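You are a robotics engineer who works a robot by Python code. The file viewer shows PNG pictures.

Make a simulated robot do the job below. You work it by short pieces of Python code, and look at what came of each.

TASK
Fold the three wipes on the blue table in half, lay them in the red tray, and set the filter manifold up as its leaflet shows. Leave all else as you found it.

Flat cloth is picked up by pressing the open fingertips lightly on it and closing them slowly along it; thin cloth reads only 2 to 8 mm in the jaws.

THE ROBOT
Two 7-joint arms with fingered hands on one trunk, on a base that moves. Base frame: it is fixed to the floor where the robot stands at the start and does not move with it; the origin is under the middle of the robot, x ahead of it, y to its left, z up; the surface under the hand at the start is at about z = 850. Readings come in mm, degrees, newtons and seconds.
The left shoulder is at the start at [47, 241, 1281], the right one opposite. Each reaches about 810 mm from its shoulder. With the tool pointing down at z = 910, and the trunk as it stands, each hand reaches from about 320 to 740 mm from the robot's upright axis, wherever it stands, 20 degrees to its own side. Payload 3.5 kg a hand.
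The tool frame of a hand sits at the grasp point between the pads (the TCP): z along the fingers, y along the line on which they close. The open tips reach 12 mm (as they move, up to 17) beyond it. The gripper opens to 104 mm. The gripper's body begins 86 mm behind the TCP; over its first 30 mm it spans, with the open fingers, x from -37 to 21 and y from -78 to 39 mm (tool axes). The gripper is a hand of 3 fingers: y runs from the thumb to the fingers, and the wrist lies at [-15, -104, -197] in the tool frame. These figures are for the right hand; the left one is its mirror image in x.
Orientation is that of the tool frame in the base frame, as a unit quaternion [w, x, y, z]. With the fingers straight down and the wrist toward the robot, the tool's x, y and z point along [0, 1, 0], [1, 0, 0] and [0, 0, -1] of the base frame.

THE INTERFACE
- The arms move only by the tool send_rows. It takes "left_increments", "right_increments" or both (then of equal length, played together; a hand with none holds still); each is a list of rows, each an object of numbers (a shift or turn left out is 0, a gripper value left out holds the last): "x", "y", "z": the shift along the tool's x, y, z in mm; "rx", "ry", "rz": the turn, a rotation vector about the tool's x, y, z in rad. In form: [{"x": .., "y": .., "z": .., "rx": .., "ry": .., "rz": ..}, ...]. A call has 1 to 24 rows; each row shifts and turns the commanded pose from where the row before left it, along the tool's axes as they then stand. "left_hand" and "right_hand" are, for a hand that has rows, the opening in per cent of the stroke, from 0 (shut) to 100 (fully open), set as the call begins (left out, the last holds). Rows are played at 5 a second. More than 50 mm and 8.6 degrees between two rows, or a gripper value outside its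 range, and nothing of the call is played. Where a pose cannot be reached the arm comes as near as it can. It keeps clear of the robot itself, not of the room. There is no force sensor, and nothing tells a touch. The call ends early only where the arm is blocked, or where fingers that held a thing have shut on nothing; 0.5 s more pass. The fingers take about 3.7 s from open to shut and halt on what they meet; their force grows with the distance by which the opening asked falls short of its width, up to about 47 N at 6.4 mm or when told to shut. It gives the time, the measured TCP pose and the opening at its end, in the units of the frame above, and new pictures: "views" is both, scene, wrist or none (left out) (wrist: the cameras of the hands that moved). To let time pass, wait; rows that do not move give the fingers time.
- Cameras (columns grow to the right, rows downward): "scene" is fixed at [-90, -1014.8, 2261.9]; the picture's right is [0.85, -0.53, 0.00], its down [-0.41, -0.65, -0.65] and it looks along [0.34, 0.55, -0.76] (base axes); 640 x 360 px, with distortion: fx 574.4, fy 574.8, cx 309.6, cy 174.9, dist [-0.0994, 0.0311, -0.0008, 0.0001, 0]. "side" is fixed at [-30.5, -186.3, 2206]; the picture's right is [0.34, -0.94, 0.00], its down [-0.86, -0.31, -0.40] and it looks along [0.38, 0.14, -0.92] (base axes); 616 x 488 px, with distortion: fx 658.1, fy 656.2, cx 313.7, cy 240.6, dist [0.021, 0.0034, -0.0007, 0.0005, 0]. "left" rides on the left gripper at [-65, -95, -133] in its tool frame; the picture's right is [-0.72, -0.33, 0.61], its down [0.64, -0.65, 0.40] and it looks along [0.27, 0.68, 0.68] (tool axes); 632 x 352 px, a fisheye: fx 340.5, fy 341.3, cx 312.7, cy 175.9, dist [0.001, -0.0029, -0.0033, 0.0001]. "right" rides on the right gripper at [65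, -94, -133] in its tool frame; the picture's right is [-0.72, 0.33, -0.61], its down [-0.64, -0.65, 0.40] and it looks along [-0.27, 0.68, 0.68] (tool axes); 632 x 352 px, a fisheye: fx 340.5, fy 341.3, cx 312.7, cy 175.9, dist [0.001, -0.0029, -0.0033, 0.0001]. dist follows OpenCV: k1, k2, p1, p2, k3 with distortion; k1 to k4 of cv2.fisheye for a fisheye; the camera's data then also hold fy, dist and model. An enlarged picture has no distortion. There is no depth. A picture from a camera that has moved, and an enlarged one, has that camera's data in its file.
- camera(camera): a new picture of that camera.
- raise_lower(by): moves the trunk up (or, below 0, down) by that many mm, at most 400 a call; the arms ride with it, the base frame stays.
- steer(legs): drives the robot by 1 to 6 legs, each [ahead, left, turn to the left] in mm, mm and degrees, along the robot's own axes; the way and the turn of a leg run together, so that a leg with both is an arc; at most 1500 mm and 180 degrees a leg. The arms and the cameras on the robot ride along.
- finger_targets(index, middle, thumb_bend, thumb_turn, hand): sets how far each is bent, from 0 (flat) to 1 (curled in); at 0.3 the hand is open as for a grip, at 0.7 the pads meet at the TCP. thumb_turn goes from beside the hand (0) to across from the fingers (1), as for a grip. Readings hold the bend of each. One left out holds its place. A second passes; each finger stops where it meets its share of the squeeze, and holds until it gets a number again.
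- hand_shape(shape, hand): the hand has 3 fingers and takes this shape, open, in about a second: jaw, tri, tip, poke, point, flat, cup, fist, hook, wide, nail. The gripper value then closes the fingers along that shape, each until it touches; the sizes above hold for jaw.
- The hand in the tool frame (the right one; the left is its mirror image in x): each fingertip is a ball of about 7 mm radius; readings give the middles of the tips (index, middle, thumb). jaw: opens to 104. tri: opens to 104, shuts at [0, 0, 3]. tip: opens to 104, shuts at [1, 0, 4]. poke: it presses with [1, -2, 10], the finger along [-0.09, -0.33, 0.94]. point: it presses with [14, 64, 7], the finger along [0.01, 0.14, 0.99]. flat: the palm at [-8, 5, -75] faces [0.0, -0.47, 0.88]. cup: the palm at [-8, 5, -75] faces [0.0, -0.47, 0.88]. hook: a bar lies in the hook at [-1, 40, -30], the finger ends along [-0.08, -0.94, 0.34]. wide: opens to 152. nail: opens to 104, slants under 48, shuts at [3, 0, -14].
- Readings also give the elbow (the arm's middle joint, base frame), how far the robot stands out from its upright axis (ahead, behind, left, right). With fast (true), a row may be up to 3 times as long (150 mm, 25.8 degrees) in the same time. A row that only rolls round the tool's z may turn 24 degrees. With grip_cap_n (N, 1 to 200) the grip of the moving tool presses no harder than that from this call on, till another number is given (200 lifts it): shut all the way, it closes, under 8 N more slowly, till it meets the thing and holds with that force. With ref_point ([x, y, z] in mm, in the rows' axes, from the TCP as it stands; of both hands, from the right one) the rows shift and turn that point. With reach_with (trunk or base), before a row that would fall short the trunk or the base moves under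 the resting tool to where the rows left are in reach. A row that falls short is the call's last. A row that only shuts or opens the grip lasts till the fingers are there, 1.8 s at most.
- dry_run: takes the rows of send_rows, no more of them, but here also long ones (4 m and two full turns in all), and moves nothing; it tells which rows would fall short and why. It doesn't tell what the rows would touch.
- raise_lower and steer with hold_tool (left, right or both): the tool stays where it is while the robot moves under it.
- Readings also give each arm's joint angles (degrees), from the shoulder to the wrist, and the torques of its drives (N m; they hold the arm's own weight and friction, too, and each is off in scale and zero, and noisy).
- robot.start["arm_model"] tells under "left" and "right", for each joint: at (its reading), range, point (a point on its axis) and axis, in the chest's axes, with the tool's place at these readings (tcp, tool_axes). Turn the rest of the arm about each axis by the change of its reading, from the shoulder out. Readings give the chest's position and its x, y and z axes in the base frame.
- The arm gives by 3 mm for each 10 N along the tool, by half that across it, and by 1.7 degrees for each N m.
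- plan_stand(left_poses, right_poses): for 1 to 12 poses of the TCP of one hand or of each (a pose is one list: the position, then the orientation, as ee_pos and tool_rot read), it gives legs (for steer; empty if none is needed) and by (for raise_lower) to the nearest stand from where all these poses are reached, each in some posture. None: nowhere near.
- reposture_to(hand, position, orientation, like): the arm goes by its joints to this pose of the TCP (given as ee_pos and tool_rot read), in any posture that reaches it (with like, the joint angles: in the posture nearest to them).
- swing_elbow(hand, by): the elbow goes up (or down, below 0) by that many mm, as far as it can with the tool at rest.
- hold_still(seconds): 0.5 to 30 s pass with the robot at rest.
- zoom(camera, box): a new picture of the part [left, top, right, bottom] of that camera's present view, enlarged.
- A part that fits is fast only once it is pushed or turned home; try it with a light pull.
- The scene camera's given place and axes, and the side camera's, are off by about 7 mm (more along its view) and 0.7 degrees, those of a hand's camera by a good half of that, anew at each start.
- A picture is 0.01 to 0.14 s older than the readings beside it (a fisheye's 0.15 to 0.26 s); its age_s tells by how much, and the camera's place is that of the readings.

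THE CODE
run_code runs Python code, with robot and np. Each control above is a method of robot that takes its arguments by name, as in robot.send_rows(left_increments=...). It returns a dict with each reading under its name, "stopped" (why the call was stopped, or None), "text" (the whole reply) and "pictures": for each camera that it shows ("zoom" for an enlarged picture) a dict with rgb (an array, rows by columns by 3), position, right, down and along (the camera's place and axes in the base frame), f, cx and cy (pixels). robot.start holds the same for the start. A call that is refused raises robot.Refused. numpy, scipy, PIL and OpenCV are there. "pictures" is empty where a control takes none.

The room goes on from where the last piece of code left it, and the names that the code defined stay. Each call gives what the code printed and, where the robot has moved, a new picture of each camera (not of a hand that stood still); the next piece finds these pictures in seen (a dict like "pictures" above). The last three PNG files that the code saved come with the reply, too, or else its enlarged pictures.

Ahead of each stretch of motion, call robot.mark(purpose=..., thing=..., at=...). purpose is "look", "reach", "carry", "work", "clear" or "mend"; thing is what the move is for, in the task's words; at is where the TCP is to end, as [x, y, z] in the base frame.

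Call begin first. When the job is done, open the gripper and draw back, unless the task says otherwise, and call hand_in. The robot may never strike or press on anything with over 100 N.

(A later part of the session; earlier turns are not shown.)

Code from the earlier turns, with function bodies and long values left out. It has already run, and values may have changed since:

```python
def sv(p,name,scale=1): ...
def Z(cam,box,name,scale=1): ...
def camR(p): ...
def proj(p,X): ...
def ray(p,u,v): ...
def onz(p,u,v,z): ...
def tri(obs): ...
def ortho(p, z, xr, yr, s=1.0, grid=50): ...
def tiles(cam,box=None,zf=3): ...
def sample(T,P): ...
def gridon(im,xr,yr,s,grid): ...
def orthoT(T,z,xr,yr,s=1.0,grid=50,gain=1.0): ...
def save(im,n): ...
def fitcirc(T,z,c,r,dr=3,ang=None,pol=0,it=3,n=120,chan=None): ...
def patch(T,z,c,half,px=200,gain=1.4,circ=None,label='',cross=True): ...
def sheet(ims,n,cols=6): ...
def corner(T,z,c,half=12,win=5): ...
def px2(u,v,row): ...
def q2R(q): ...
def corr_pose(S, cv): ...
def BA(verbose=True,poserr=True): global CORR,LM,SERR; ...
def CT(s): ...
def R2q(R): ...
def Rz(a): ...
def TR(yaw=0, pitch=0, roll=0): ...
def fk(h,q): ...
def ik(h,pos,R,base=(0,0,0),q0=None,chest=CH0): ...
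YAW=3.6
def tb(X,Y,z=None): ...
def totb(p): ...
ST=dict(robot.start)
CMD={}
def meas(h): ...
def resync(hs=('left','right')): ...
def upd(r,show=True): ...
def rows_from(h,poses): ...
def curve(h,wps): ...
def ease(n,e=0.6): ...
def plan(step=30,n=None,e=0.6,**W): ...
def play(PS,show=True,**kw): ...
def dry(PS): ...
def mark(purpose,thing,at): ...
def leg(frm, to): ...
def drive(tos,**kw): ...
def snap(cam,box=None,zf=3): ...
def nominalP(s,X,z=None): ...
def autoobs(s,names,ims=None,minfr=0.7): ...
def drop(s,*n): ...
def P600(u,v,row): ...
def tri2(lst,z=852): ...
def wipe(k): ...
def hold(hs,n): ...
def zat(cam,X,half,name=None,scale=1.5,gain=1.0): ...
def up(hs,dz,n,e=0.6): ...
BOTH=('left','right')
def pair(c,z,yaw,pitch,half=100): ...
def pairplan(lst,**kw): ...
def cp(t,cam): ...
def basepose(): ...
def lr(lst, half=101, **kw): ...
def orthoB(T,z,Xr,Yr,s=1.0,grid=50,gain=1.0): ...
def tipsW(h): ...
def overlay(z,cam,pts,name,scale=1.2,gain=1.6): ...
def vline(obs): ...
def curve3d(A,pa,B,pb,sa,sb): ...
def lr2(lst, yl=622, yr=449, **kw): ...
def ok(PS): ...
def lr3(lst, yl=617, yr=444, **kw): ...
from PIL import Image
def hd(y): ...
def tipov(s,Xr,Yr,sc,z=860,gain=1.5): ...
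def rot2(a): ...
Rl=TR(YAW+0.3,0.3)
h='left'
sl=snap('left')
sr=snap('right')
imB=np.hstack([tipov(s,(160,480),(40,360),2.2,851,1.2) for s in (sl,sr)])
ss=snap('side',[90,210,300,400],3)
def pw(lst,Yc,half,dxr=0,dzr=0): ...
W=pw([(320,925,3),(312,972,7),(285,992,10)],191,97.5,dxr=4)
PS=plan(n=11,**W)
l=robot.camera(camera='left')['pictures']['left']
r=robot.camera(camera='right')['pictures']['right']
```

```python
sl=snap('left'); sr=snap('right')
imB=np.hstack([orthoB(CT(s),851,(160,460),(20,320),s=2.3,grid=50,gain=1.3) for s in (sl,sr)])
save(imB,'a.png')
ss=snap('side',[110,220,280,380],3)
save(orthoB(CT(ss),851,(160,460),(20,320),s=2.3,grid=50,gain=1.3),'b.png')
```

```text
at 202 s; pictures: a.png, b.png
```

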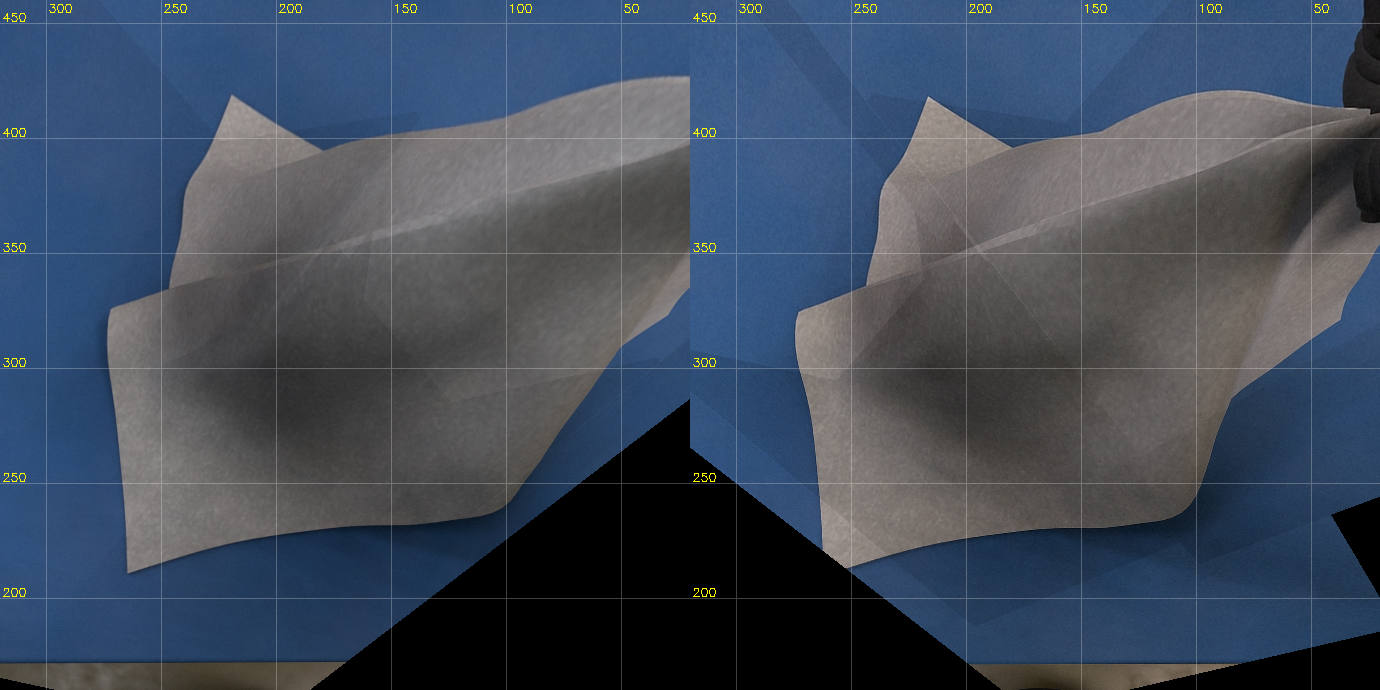

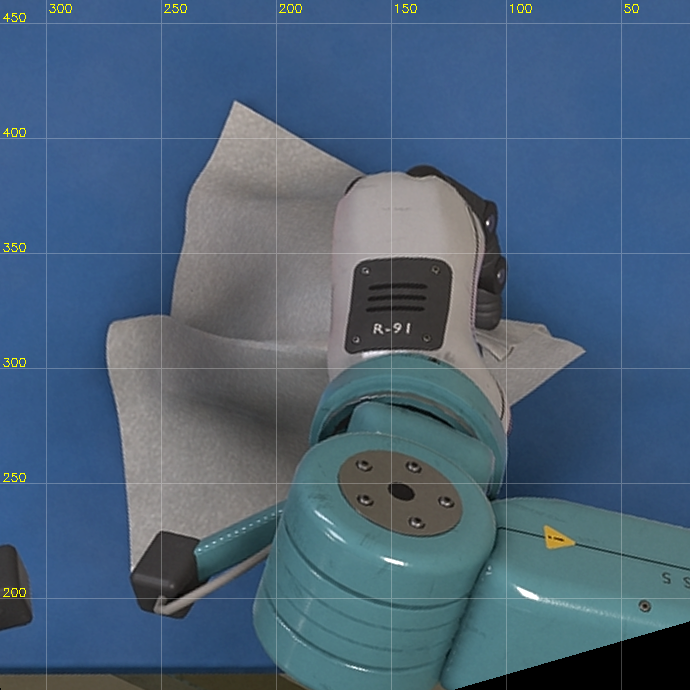

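```python
mark('mend','grey wipe',tb(325,25,868))
W=dict(right=[(tb(305,60,945),TR(YAW,7)),(tb(320,35,895),TR(YAW,3)),(tb(326,22,868),TR(YAW,1))],
       left=[(tb(297,272,965),TR(YAW,7)),(tb(310,255,945),TR(YAW,3)),(tb(318,240,930),TR(YAW,1))])
PS=plan(n=10,**W)
if ok(PS): play(PS,left_hand=45)
sl=snap('left'); sr=snap('right')
imB=np.hstack([tipov(s,(160,460),(-20,300),2.2,851,1.3) for s in (sl,sr)])
save(imB,'a.png')
ss=snap('side',[110,220,300,390],3)
save(tipov(ss,(160,460),(-20,300),2.2,851,1.3),'b.png')
```

```text
every row is in reach
left fingertips at the last pose, as now bent (base frame): [[307.0, 254.0, 925.0], [305.0, 271.0, 926.0], [295.0, 261.0, 927.0]]
right fingertips at the last pose, as now bent (base frame): [[321.0, 49.0, 866.0], [322.0, 31.0, 866.0], [306.0, 43.0, 866.0]]
left [302.2 260.1 929.8] err [-0.1  0.6 -0.2] [-0.3 -0.1  0.1] w 46.5
right [324.4  41.9 868.5] err [ 0.4 -0.5  0.5] [-0.2 -0.1  0.2] w 0.0
t 204.2 base [-124.0, 185.2, 3.3] chest [-100.4, 188.1, 1282.4]
at 204 s; pictures: scene, right, left, side, a.png, b.png
```

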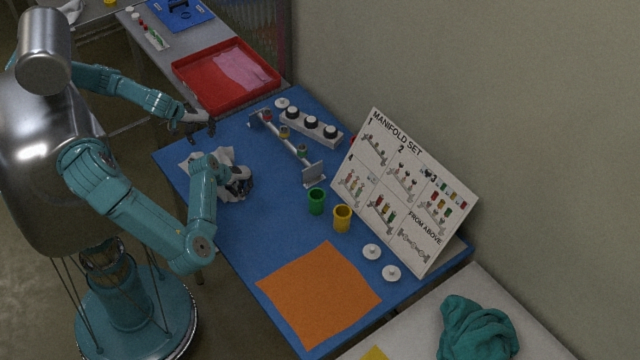

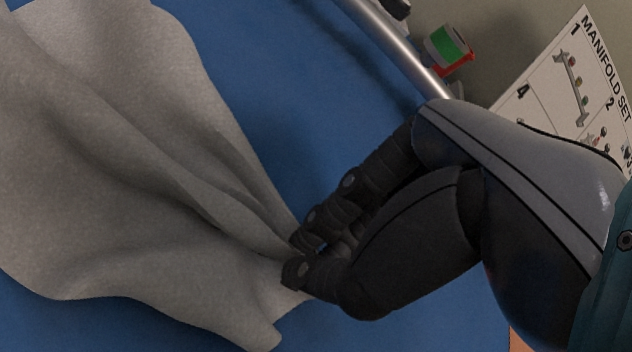

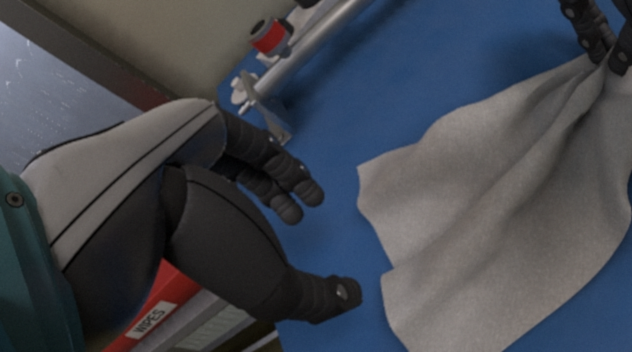

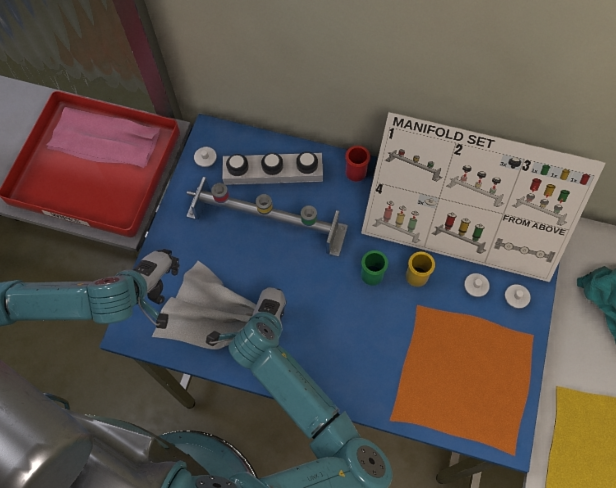

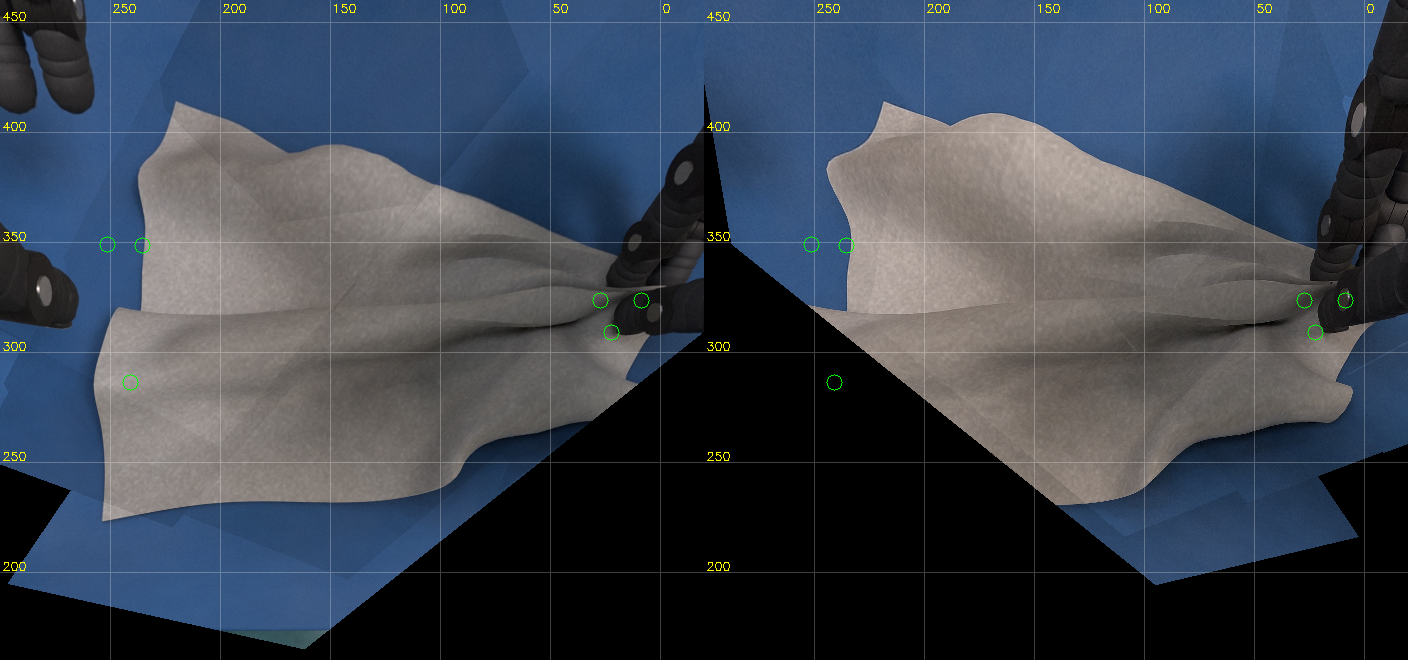

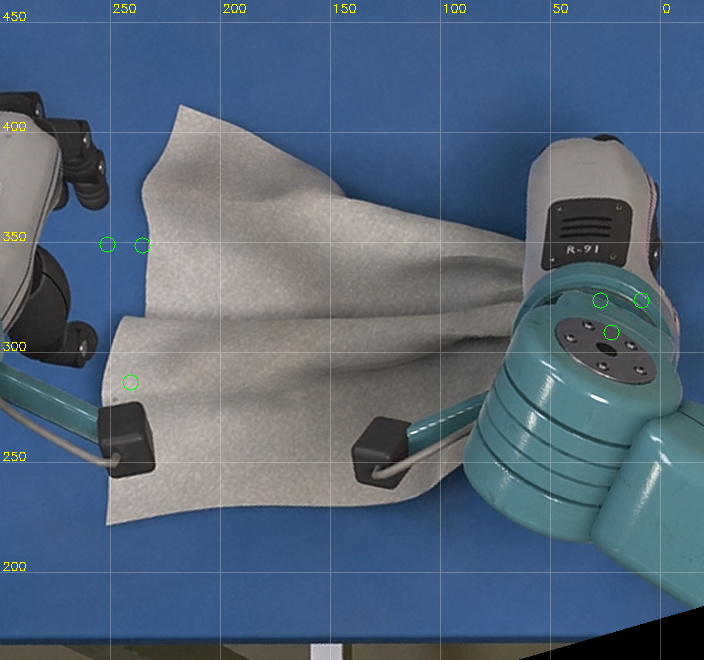

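```python
for h in BOTH: print(h,np.round(totb(meas(h)[0]),1),meas(h)[0][2],ST[h+'_gripper_width'])
Rl=TR(YAW,0.6)
mark('mend','grey wipe',tb(319,214,861))
PS=plan(n=6,left=[(tb(319,215,885),Rl),(tb(319,214,861),Rl)])
if ok(PS): play(PS,left_hand=50)
h='left';print(h,[np.round(totb(t),1) for t in tipsW(h)], [round(float(t[2]),1) for t in tipsW(h)])
sl=snap('left'); sr=snap('right')
imB=np.hstack([tipov(s,(160,460),(-20,300),2.2,851,1.3) for s in (sl,sr)])
save(imB,'a.png')
ss=snap('side',[110,220,300,390],3)
save(tipov(ss,(160,460),(-20,300),2.2,851,1.3),'b.png')
```

```text
left [317.9 240.6] 929.8 46.5
right [326.4  21.4] 868.5 0.0
every row is in reach
left fingertips at the last pose, as now bent (base frame): [[336.0, 230.0, 857.0], [335.0, 247.0, 857.0], [273.0, 232.0, 858.0]]
left [305.7 234.2 862.8] err [0.8 0.6 1.8] [-0.  -0.   0.2] w 50.8
right [323.9  42.2 869. ] err [-0.1 -0.2  1. ] [-0.1 -0.1  0.3] w 0.0
t 205.8 base [-124.0, 185.3, 3.3] chest [-101.0, 188.2, 1282.6]
left [array([353.4, 208.7]), array([352.3, 226.1]), array([286.1, 214.3])] [859.2, 859.0, 858.8]
at 206 s; pictures: scene, left, side, a.png, b.png
```

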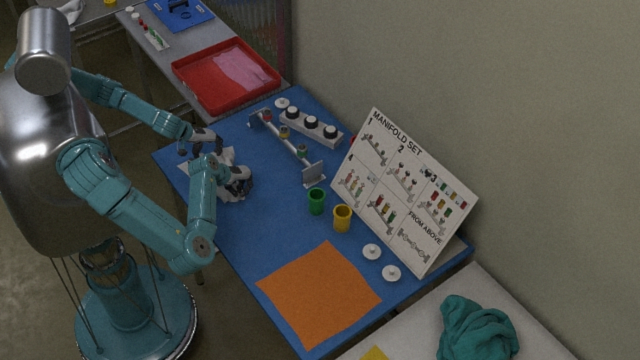

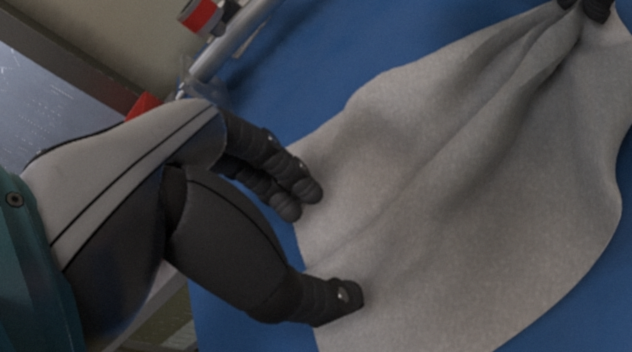

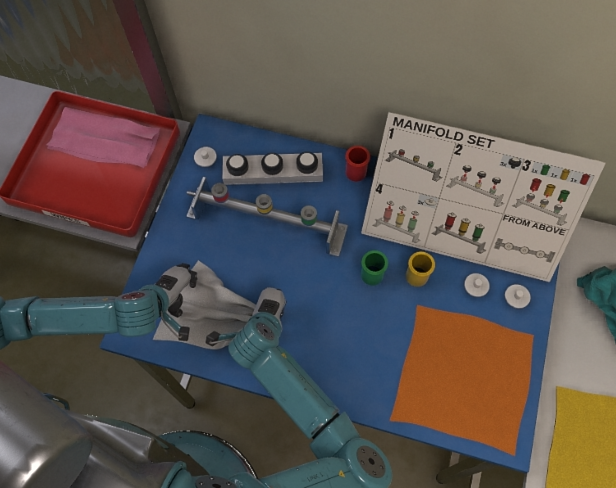

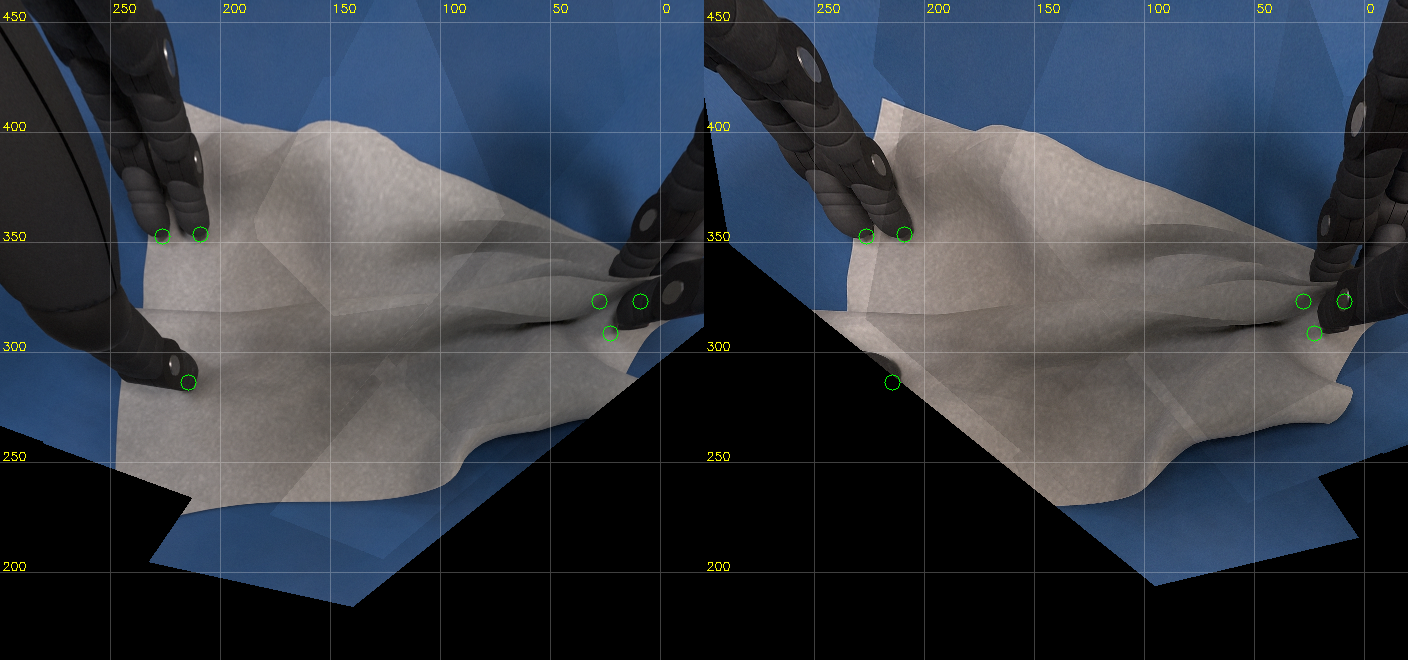

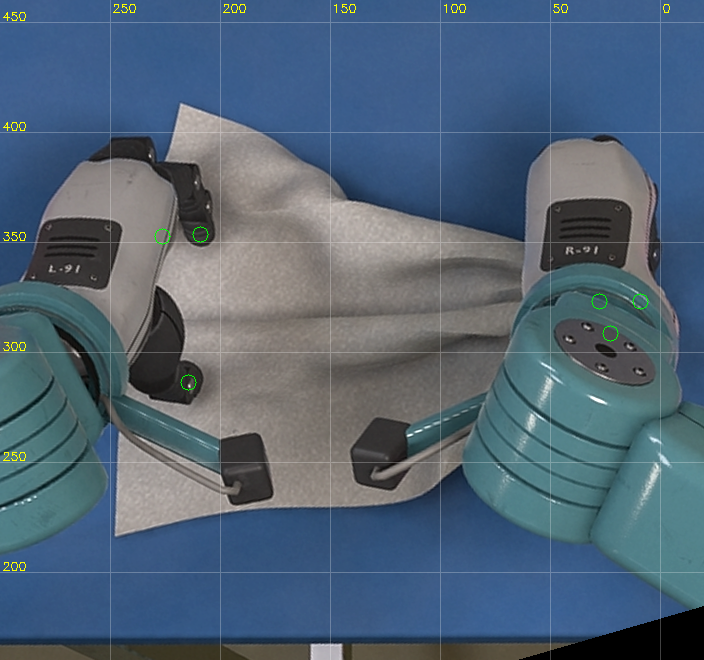

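```python
play(hold(['left'],11),left_hand=0,grip_cap_n=25)
h='left';print(h,[np.round(totb(t),1) for t in tipsW(h)], [round(float(t[2]),1) for t in tipsW(h)], ST['left_fingertips'], ST['right_fingertips'])
sl=snap('left'); sr=snap('right')
imB=np.hstack([tipov(s,(160,460),(-20,300),2.2,851,1.3) for s in (sl,sr)])
save(imB,'a.png')
ss=snap('side',[110,220,300,390],3)
save(tipov(ss,(160,460),(-20,300),2.2,851,1.3),'b.png')
c=zat('left',tb(318,214,865),45,'c.png',1.0,1.6)
```

```text
left [306.9 233.3 864. ] err [ 2.  -0.3  3. ] [-0.2 -0.2  0.2] w 0.0
right [324.1  42.  868.8] err [ 0.1 -0.4  0.8] [-0.1 -0.1  0.3] w 0.0
t 210.3 base [-124.0, 185.2, 3.3] chest [-100.7, 188.0, 1282.5]
left [array([319.6, 207.6]), array([318.4, 225.7]), array([304.4, 214.4])] [860.7, 860.1, 861.1] [[-6.0, -1.4, 3.3], [12.2, -2.6, 3.8], [0.9, -16.6, 2.7]] [[5.7, -2.8, 1.4], [-12.8, -3.2, 2.7], [0.7, -17.7, 2.6]]
at 210 s; pictures: scene, left, side, a.png, b.png, c.png
```

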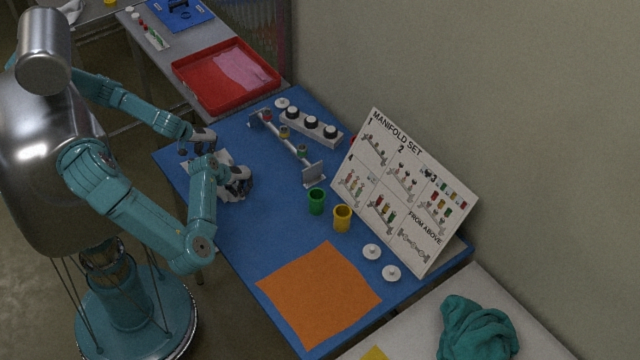

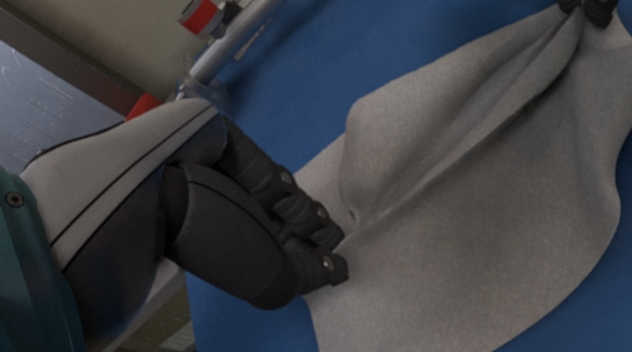

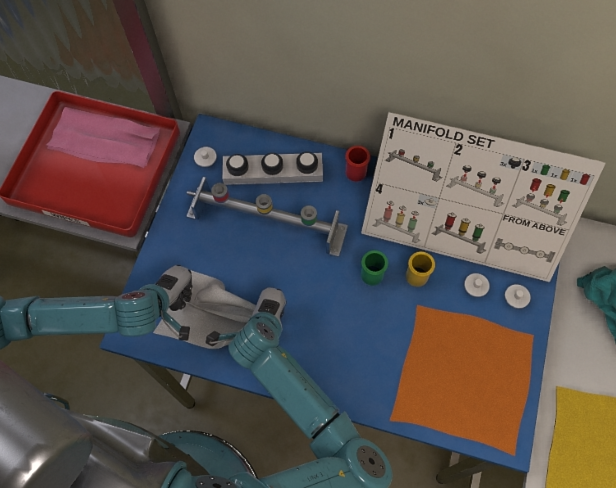

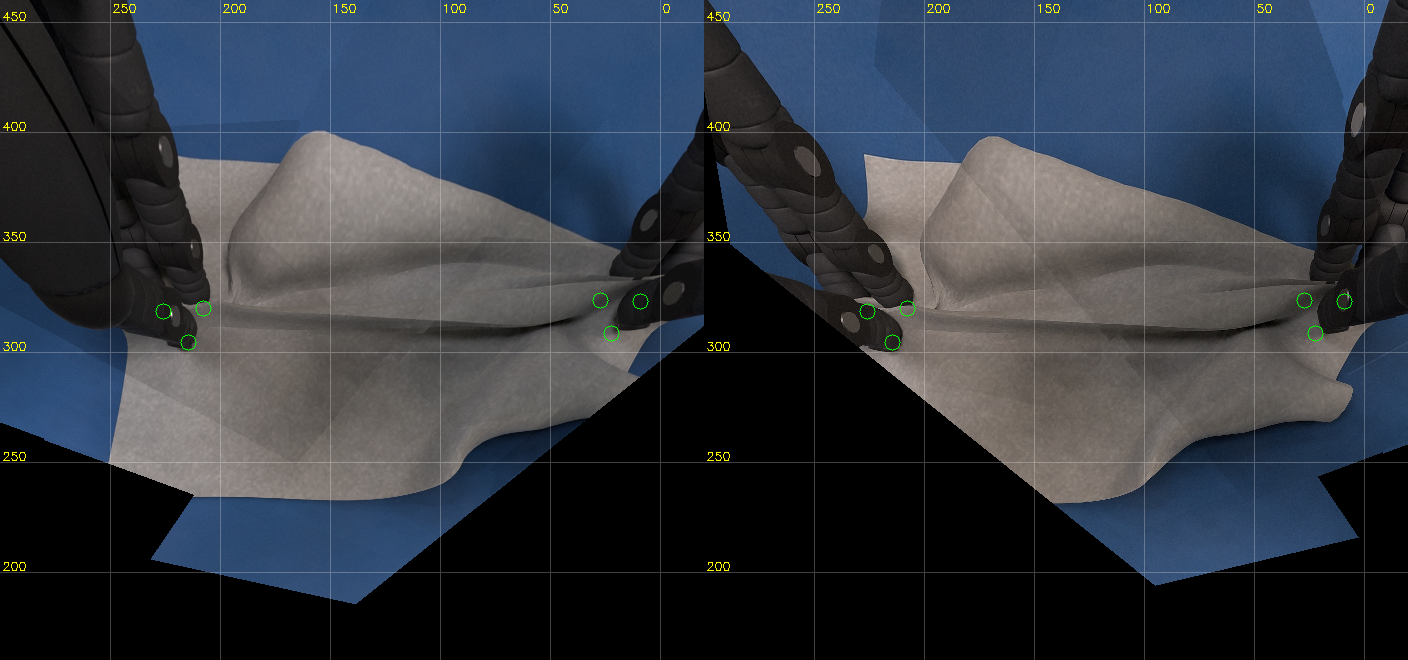

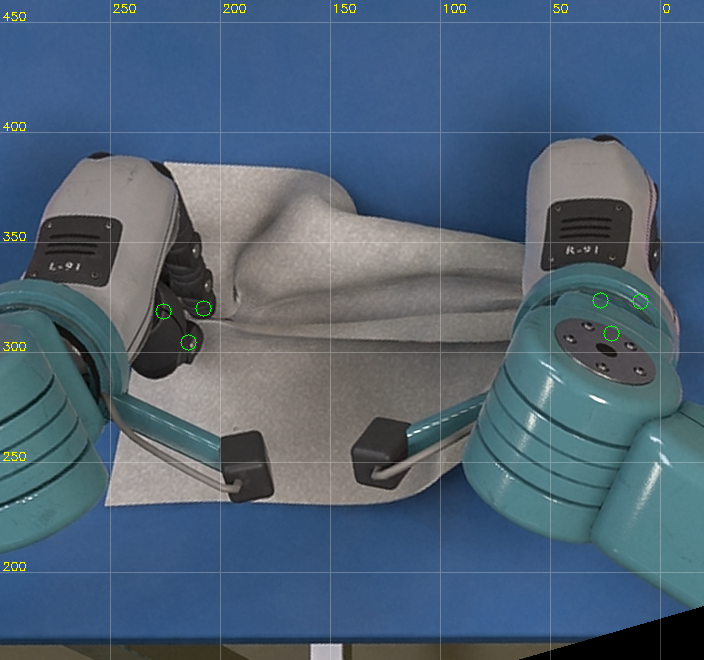

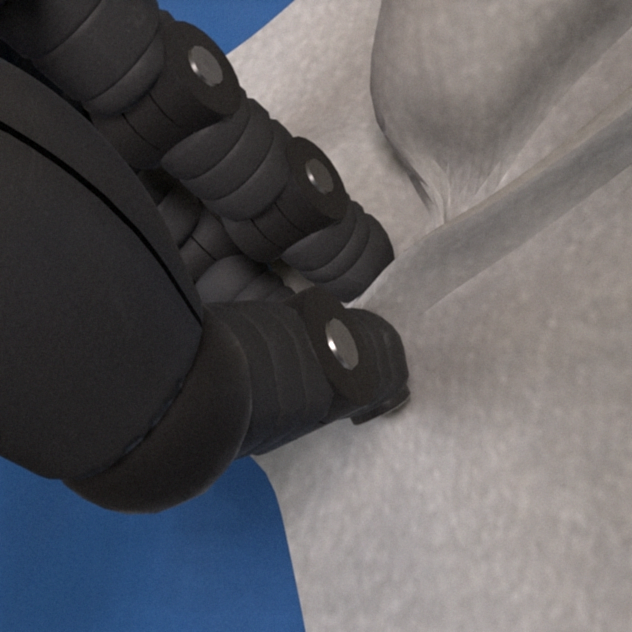

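```python
mark('work','grey wipe',tb(285,215,992))
W=dict(left=[(tb(319,215,905),TR(YAW,2))],right=[(tb(324,22,907),TR(YAW,2))])
PS=plan(n=5,**W)
if ok(PS): play(PS)
print(ST['left_fingertips'], ST['right_fingertips'])
c=zat('left',tb(318,170,890),110,'c.png',1.0,1.6)
c=zat('right',tb(318,70,890),110,'b.png',1.0,1.6)
```

```text
every row is in reach
left fingertips at the last pose, as now bent (base frame): [[303.0, 229.0, 902.0], [301.0, 247.0, 902.0], [288.0, 235.0, 903.0]]
right fingertips at the last pose, as now bent (base frame): [[319.0, 48.0, 905.0], [320.0, 30.0, 905.0], [304.0, 43.0, 905.0]]
left [305.1 235.  904.5] err [ 0.2  0.4 -0.5] [ 0.1 -0.1  0.2] w 0.0
right [321.6  42.1 907.5] err [-0.4 -0.2  0.5] [-0.1  0.2  0.3] w 0.0
t 212.0 base [-124.0, 185.2, 3.3] chest [-100.3, 188.1, 1282.2]
[[-6.1, -2.7, 2.3], [11.9, -1.8, 3.0], [1.4, -16.5, 2.3]] [[5.7, -2.8, 1.4], [-12.8, -3.2, 2.7], [0.7, -17.7, 2.6]]
at 212 s; pictures: scene, right, left, side, c.png, b.png
```

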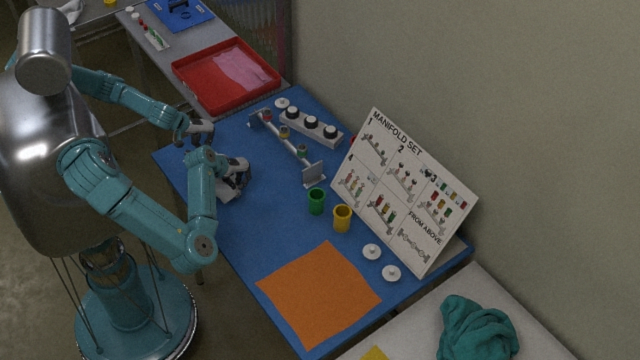

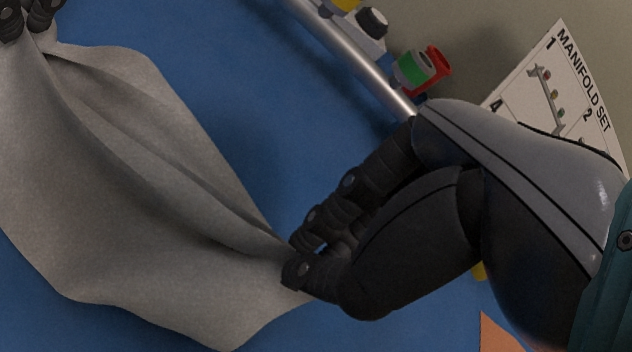

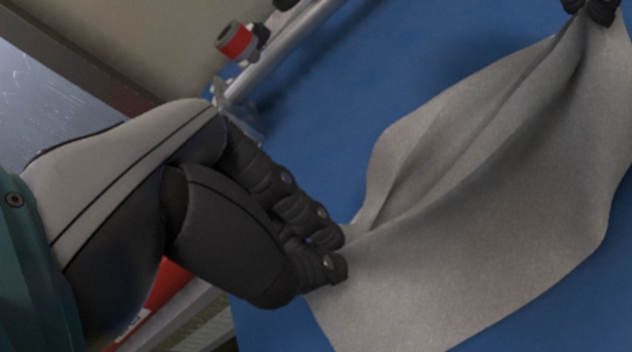

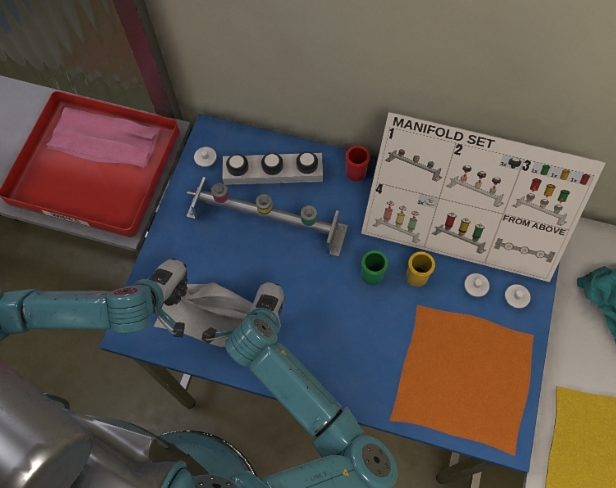

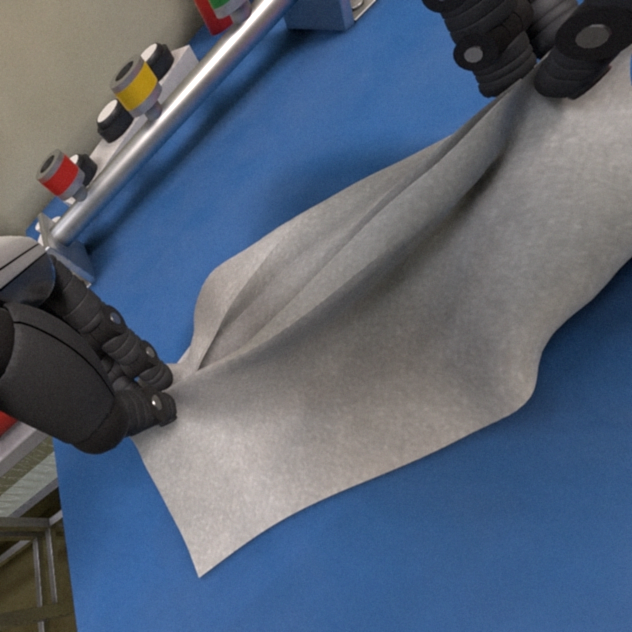

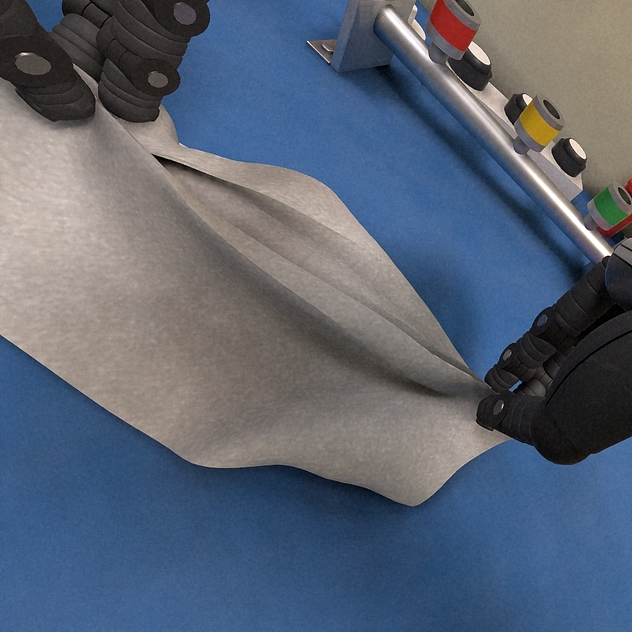

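```python
W=dict(left=[(tb(315,232,960),TR(YAW,6)),(tb(285,292,995),TR(YAW,10))],right=[(tb(318,37,960),TR(YAW,6)),(tb(287,96,995),TR(YAW,10))])
mark('work','grey wipe',W['left'][-1][0])
PS=plan(n=9,**W)
if ok(PS): play(PS)
print(ST['left_fingertips'], ST['right_fingertips'])
a=zat('scene',tb(290,190,940),170,'a.png',1.3,1.4)
c=zat('left',tb(280,190,930),160,'c.png',1.2,1.5)
c=zat('right',tb(280,190,930),160,'b.png',1.2,1.5)
```

```text
every row is in reach
left fingertips at the last pose, as now bent (base frame): [[265.0, 304.0, 993.0], [264.0, 322.0, 992.0], [250.0, 310.0, 990.0]]
right fingertips at the last pose, as now bent (base frame): [[277.0, 120.0, 993.0], [279.0, 102.0, 993.0], [263.0, 114.0, 990.0]]
left [266.2 309.6 994.2] err [ 0.1  0.3 -0.8] [-0.   0.1  0.1] w 0.0
right [280.2 113.7 995.4] err [-0.2 -0.1  0.4] [-0.1 -0.1  0.1] w 0.0
t 214.2 base [-124.0, 185.2, 3.3] chest [-100.5, 188.0, 1283.3]
[[-6.1, -2.7, 2.3], [11.9, -1.8, 3.0], [1.4, -16.5, 2.3]] [[5.7, -2.8, 1.4], [-12.8, -3.2, 2.7], [0.7, -17.7, 2.6]]
at 215 s; pictures: scene, right, left, side, a.png, c.png, b.png
```

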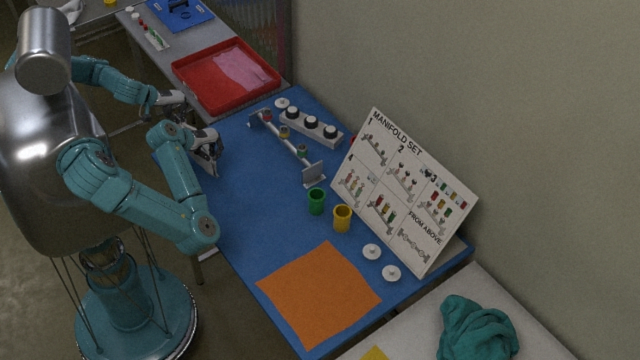

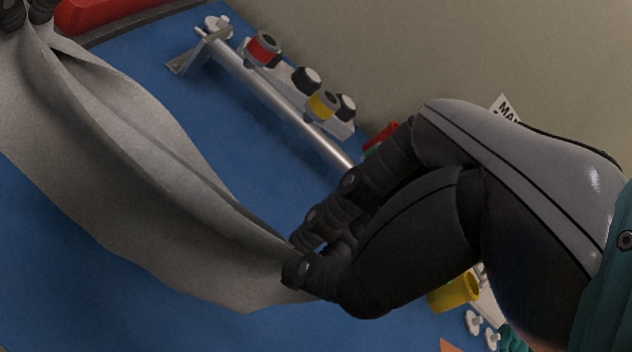

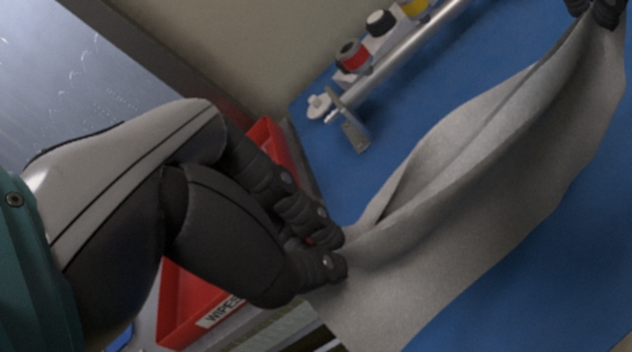

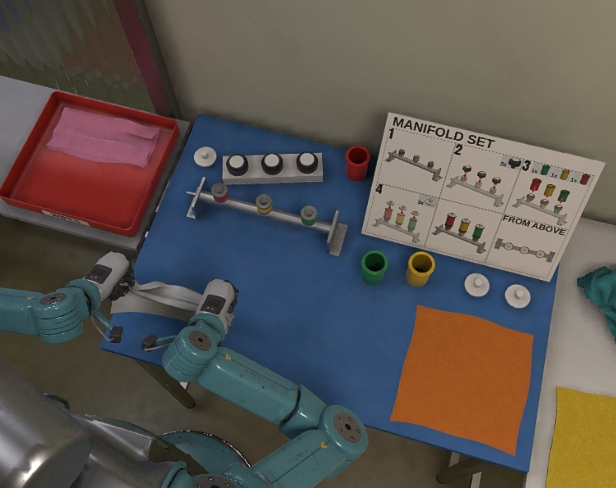

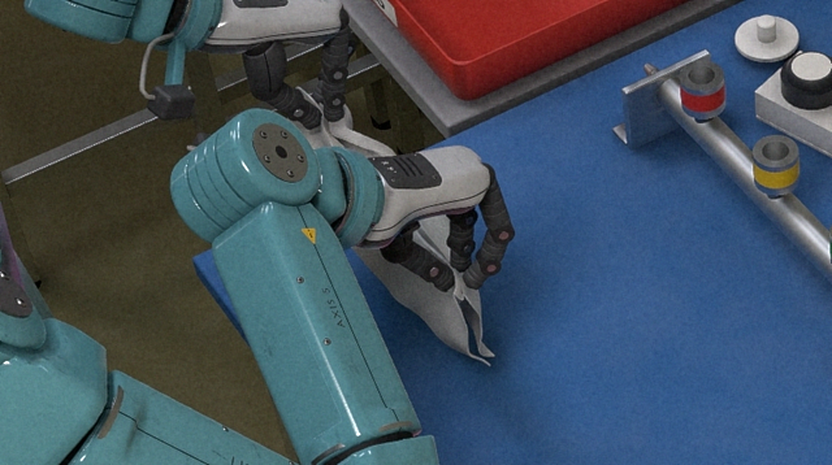

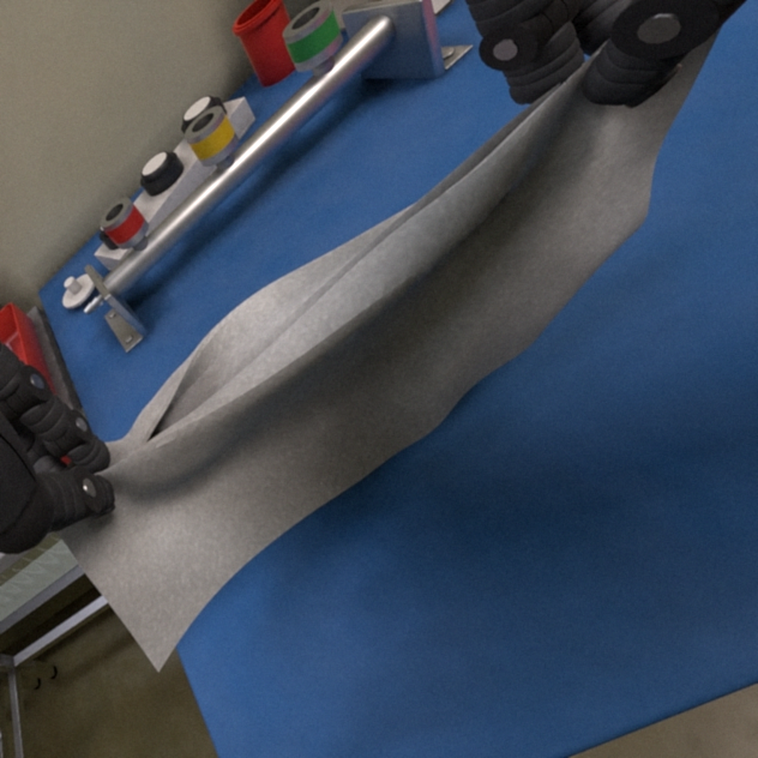

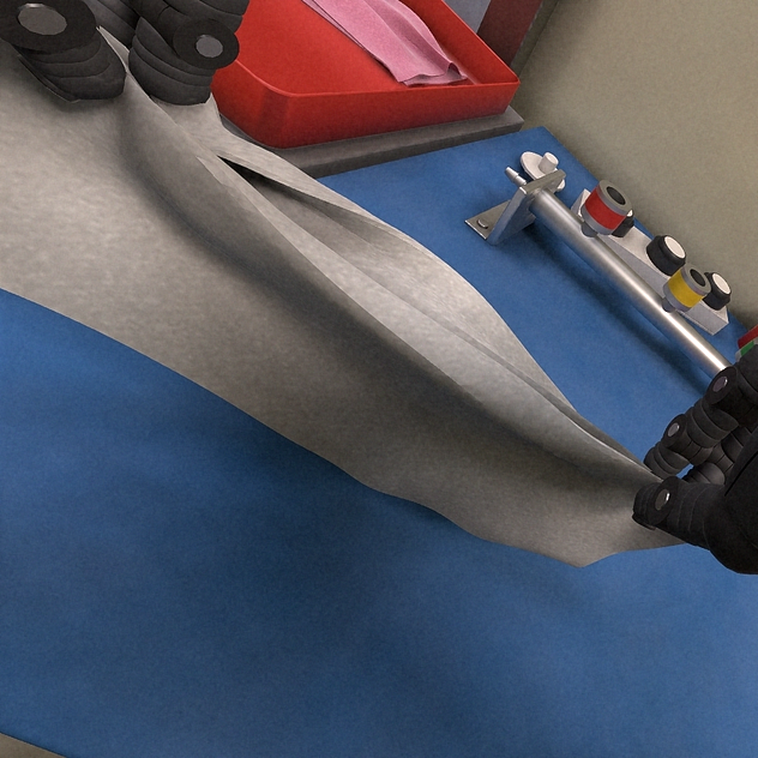

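```python
mark('carry','grey wipe',tb(594,636,873))
drive([(*tb(-95,380),YAW),(*tb(-8,538),YAW)])
for h in BOTH: print(h,np.round(totb(meas(h)[0]),1),meas(h)[0][2])
c=zat('left',tb(420,540,920),170,'c.png',1.2,1.5)
c=zat('right',tb(420,540,920),170,'b.png',1.2,1.5)
a=zat('scene',tb(400,540,940),170,'a.png',1.3,1.4)
```

```text
left [347.8 666.9 994.6] err [0. 0. 0.] [0. 0. 0.] w 0.0
right [364.3 471.2 995.5] err [0. 0. 0.] [0. 0. 0.] w 0.0
t 217.7 base [-45.2, 543.4, 3.9] chest [-17.3, 541.3, 1283.3]
left [389.  643.7] 994.6
right [393.2 447.4] 995.5
at 218 s; pictures: scene, right, left, side, c.png, b.png, a.png
```

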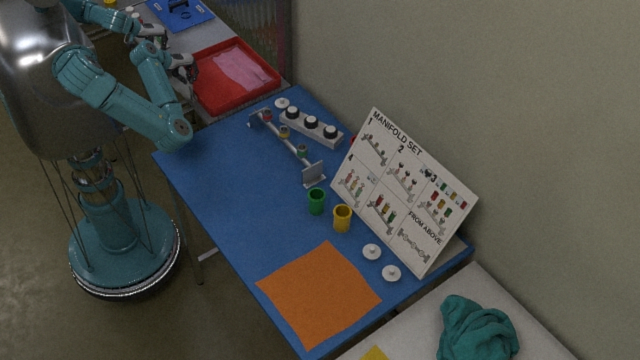

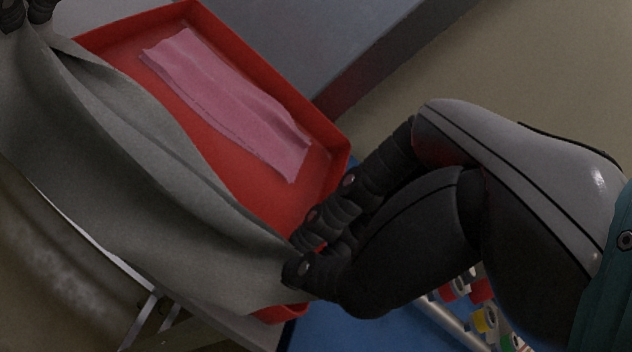

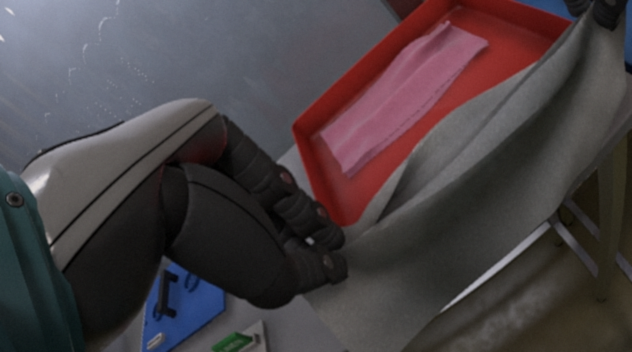

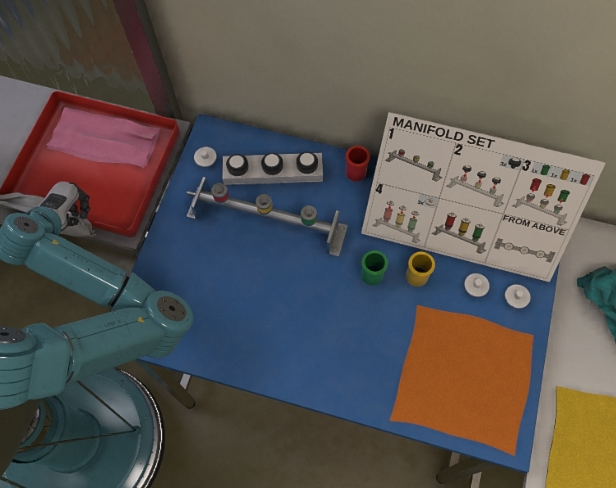

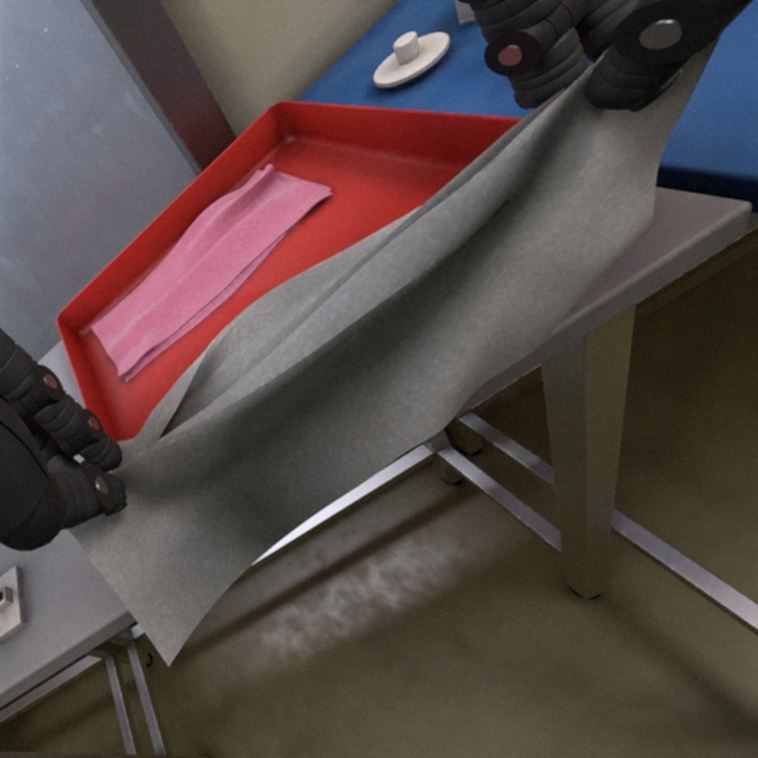

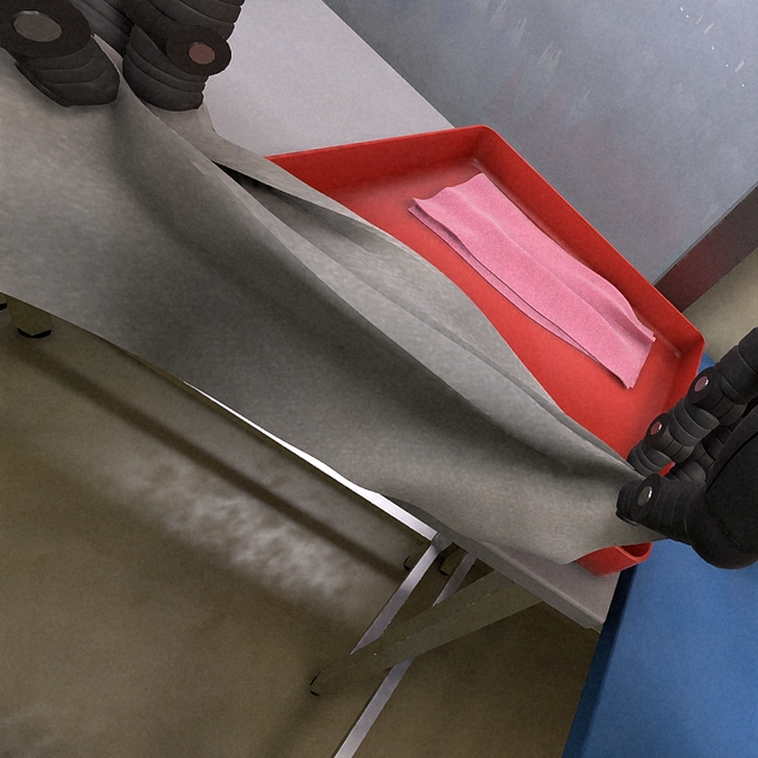

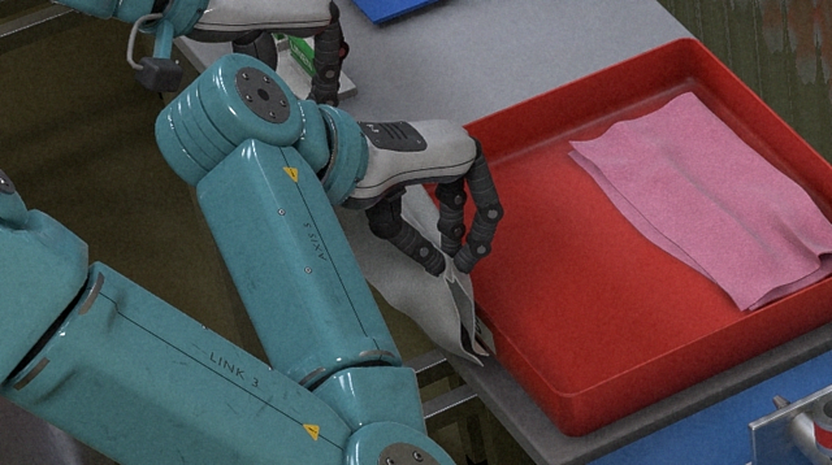

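```python
W=pw([(400,962,9),(448,936,8),(525,912,7),(592,890,5),(606,875,5)],539,98.5,dxr=1)
mark('carry','grey wipe',W['left'][-1][0])
PS=plan(n=16,**W)
if ok(PS): play(PS)
sl=snap('left'); sr=snap('right')
imB=np.hstack([tipov(s,(430,720),(380,700),2.2,860,1.3) for s in (sl,sr)])
save(imB,'a.png')
c=zat('side',tb(570,540,860),170,'c.png',1.3,1.4)
a=zat('scene',tb(570,500,880),150,'b.png',1.3,1.4)
```

```text
every row is in reach
left fingertips at the last pose, as now bent (base frame): [[563.0, 668.0, 873.0], [562.0, 685.0, 872.0], [548.0, 674.0, 872.0]]
right fingertips at the last pose, as now bent (base frame): [[576.0, 484.0, 873.0], [576.0, 466.0, 873.0], [560.0, 478.0, 872.0]]
left [564.5 674.1 876.6] err [-0.3 -0.2  1.6] [0.2 0.1 0.1] w 0.0
right [577.9 478.7 875. ] err [-0.2  1.   0. ] [ 0.  -0.  -0.1] w 0.0
t 222.0 base [-45.0, 543.8, 3.8] chest [-17.5, 541.4, 1284.0]
at 222 s; pictures: scene, right, left, side, a.png, c.png, b.png
```

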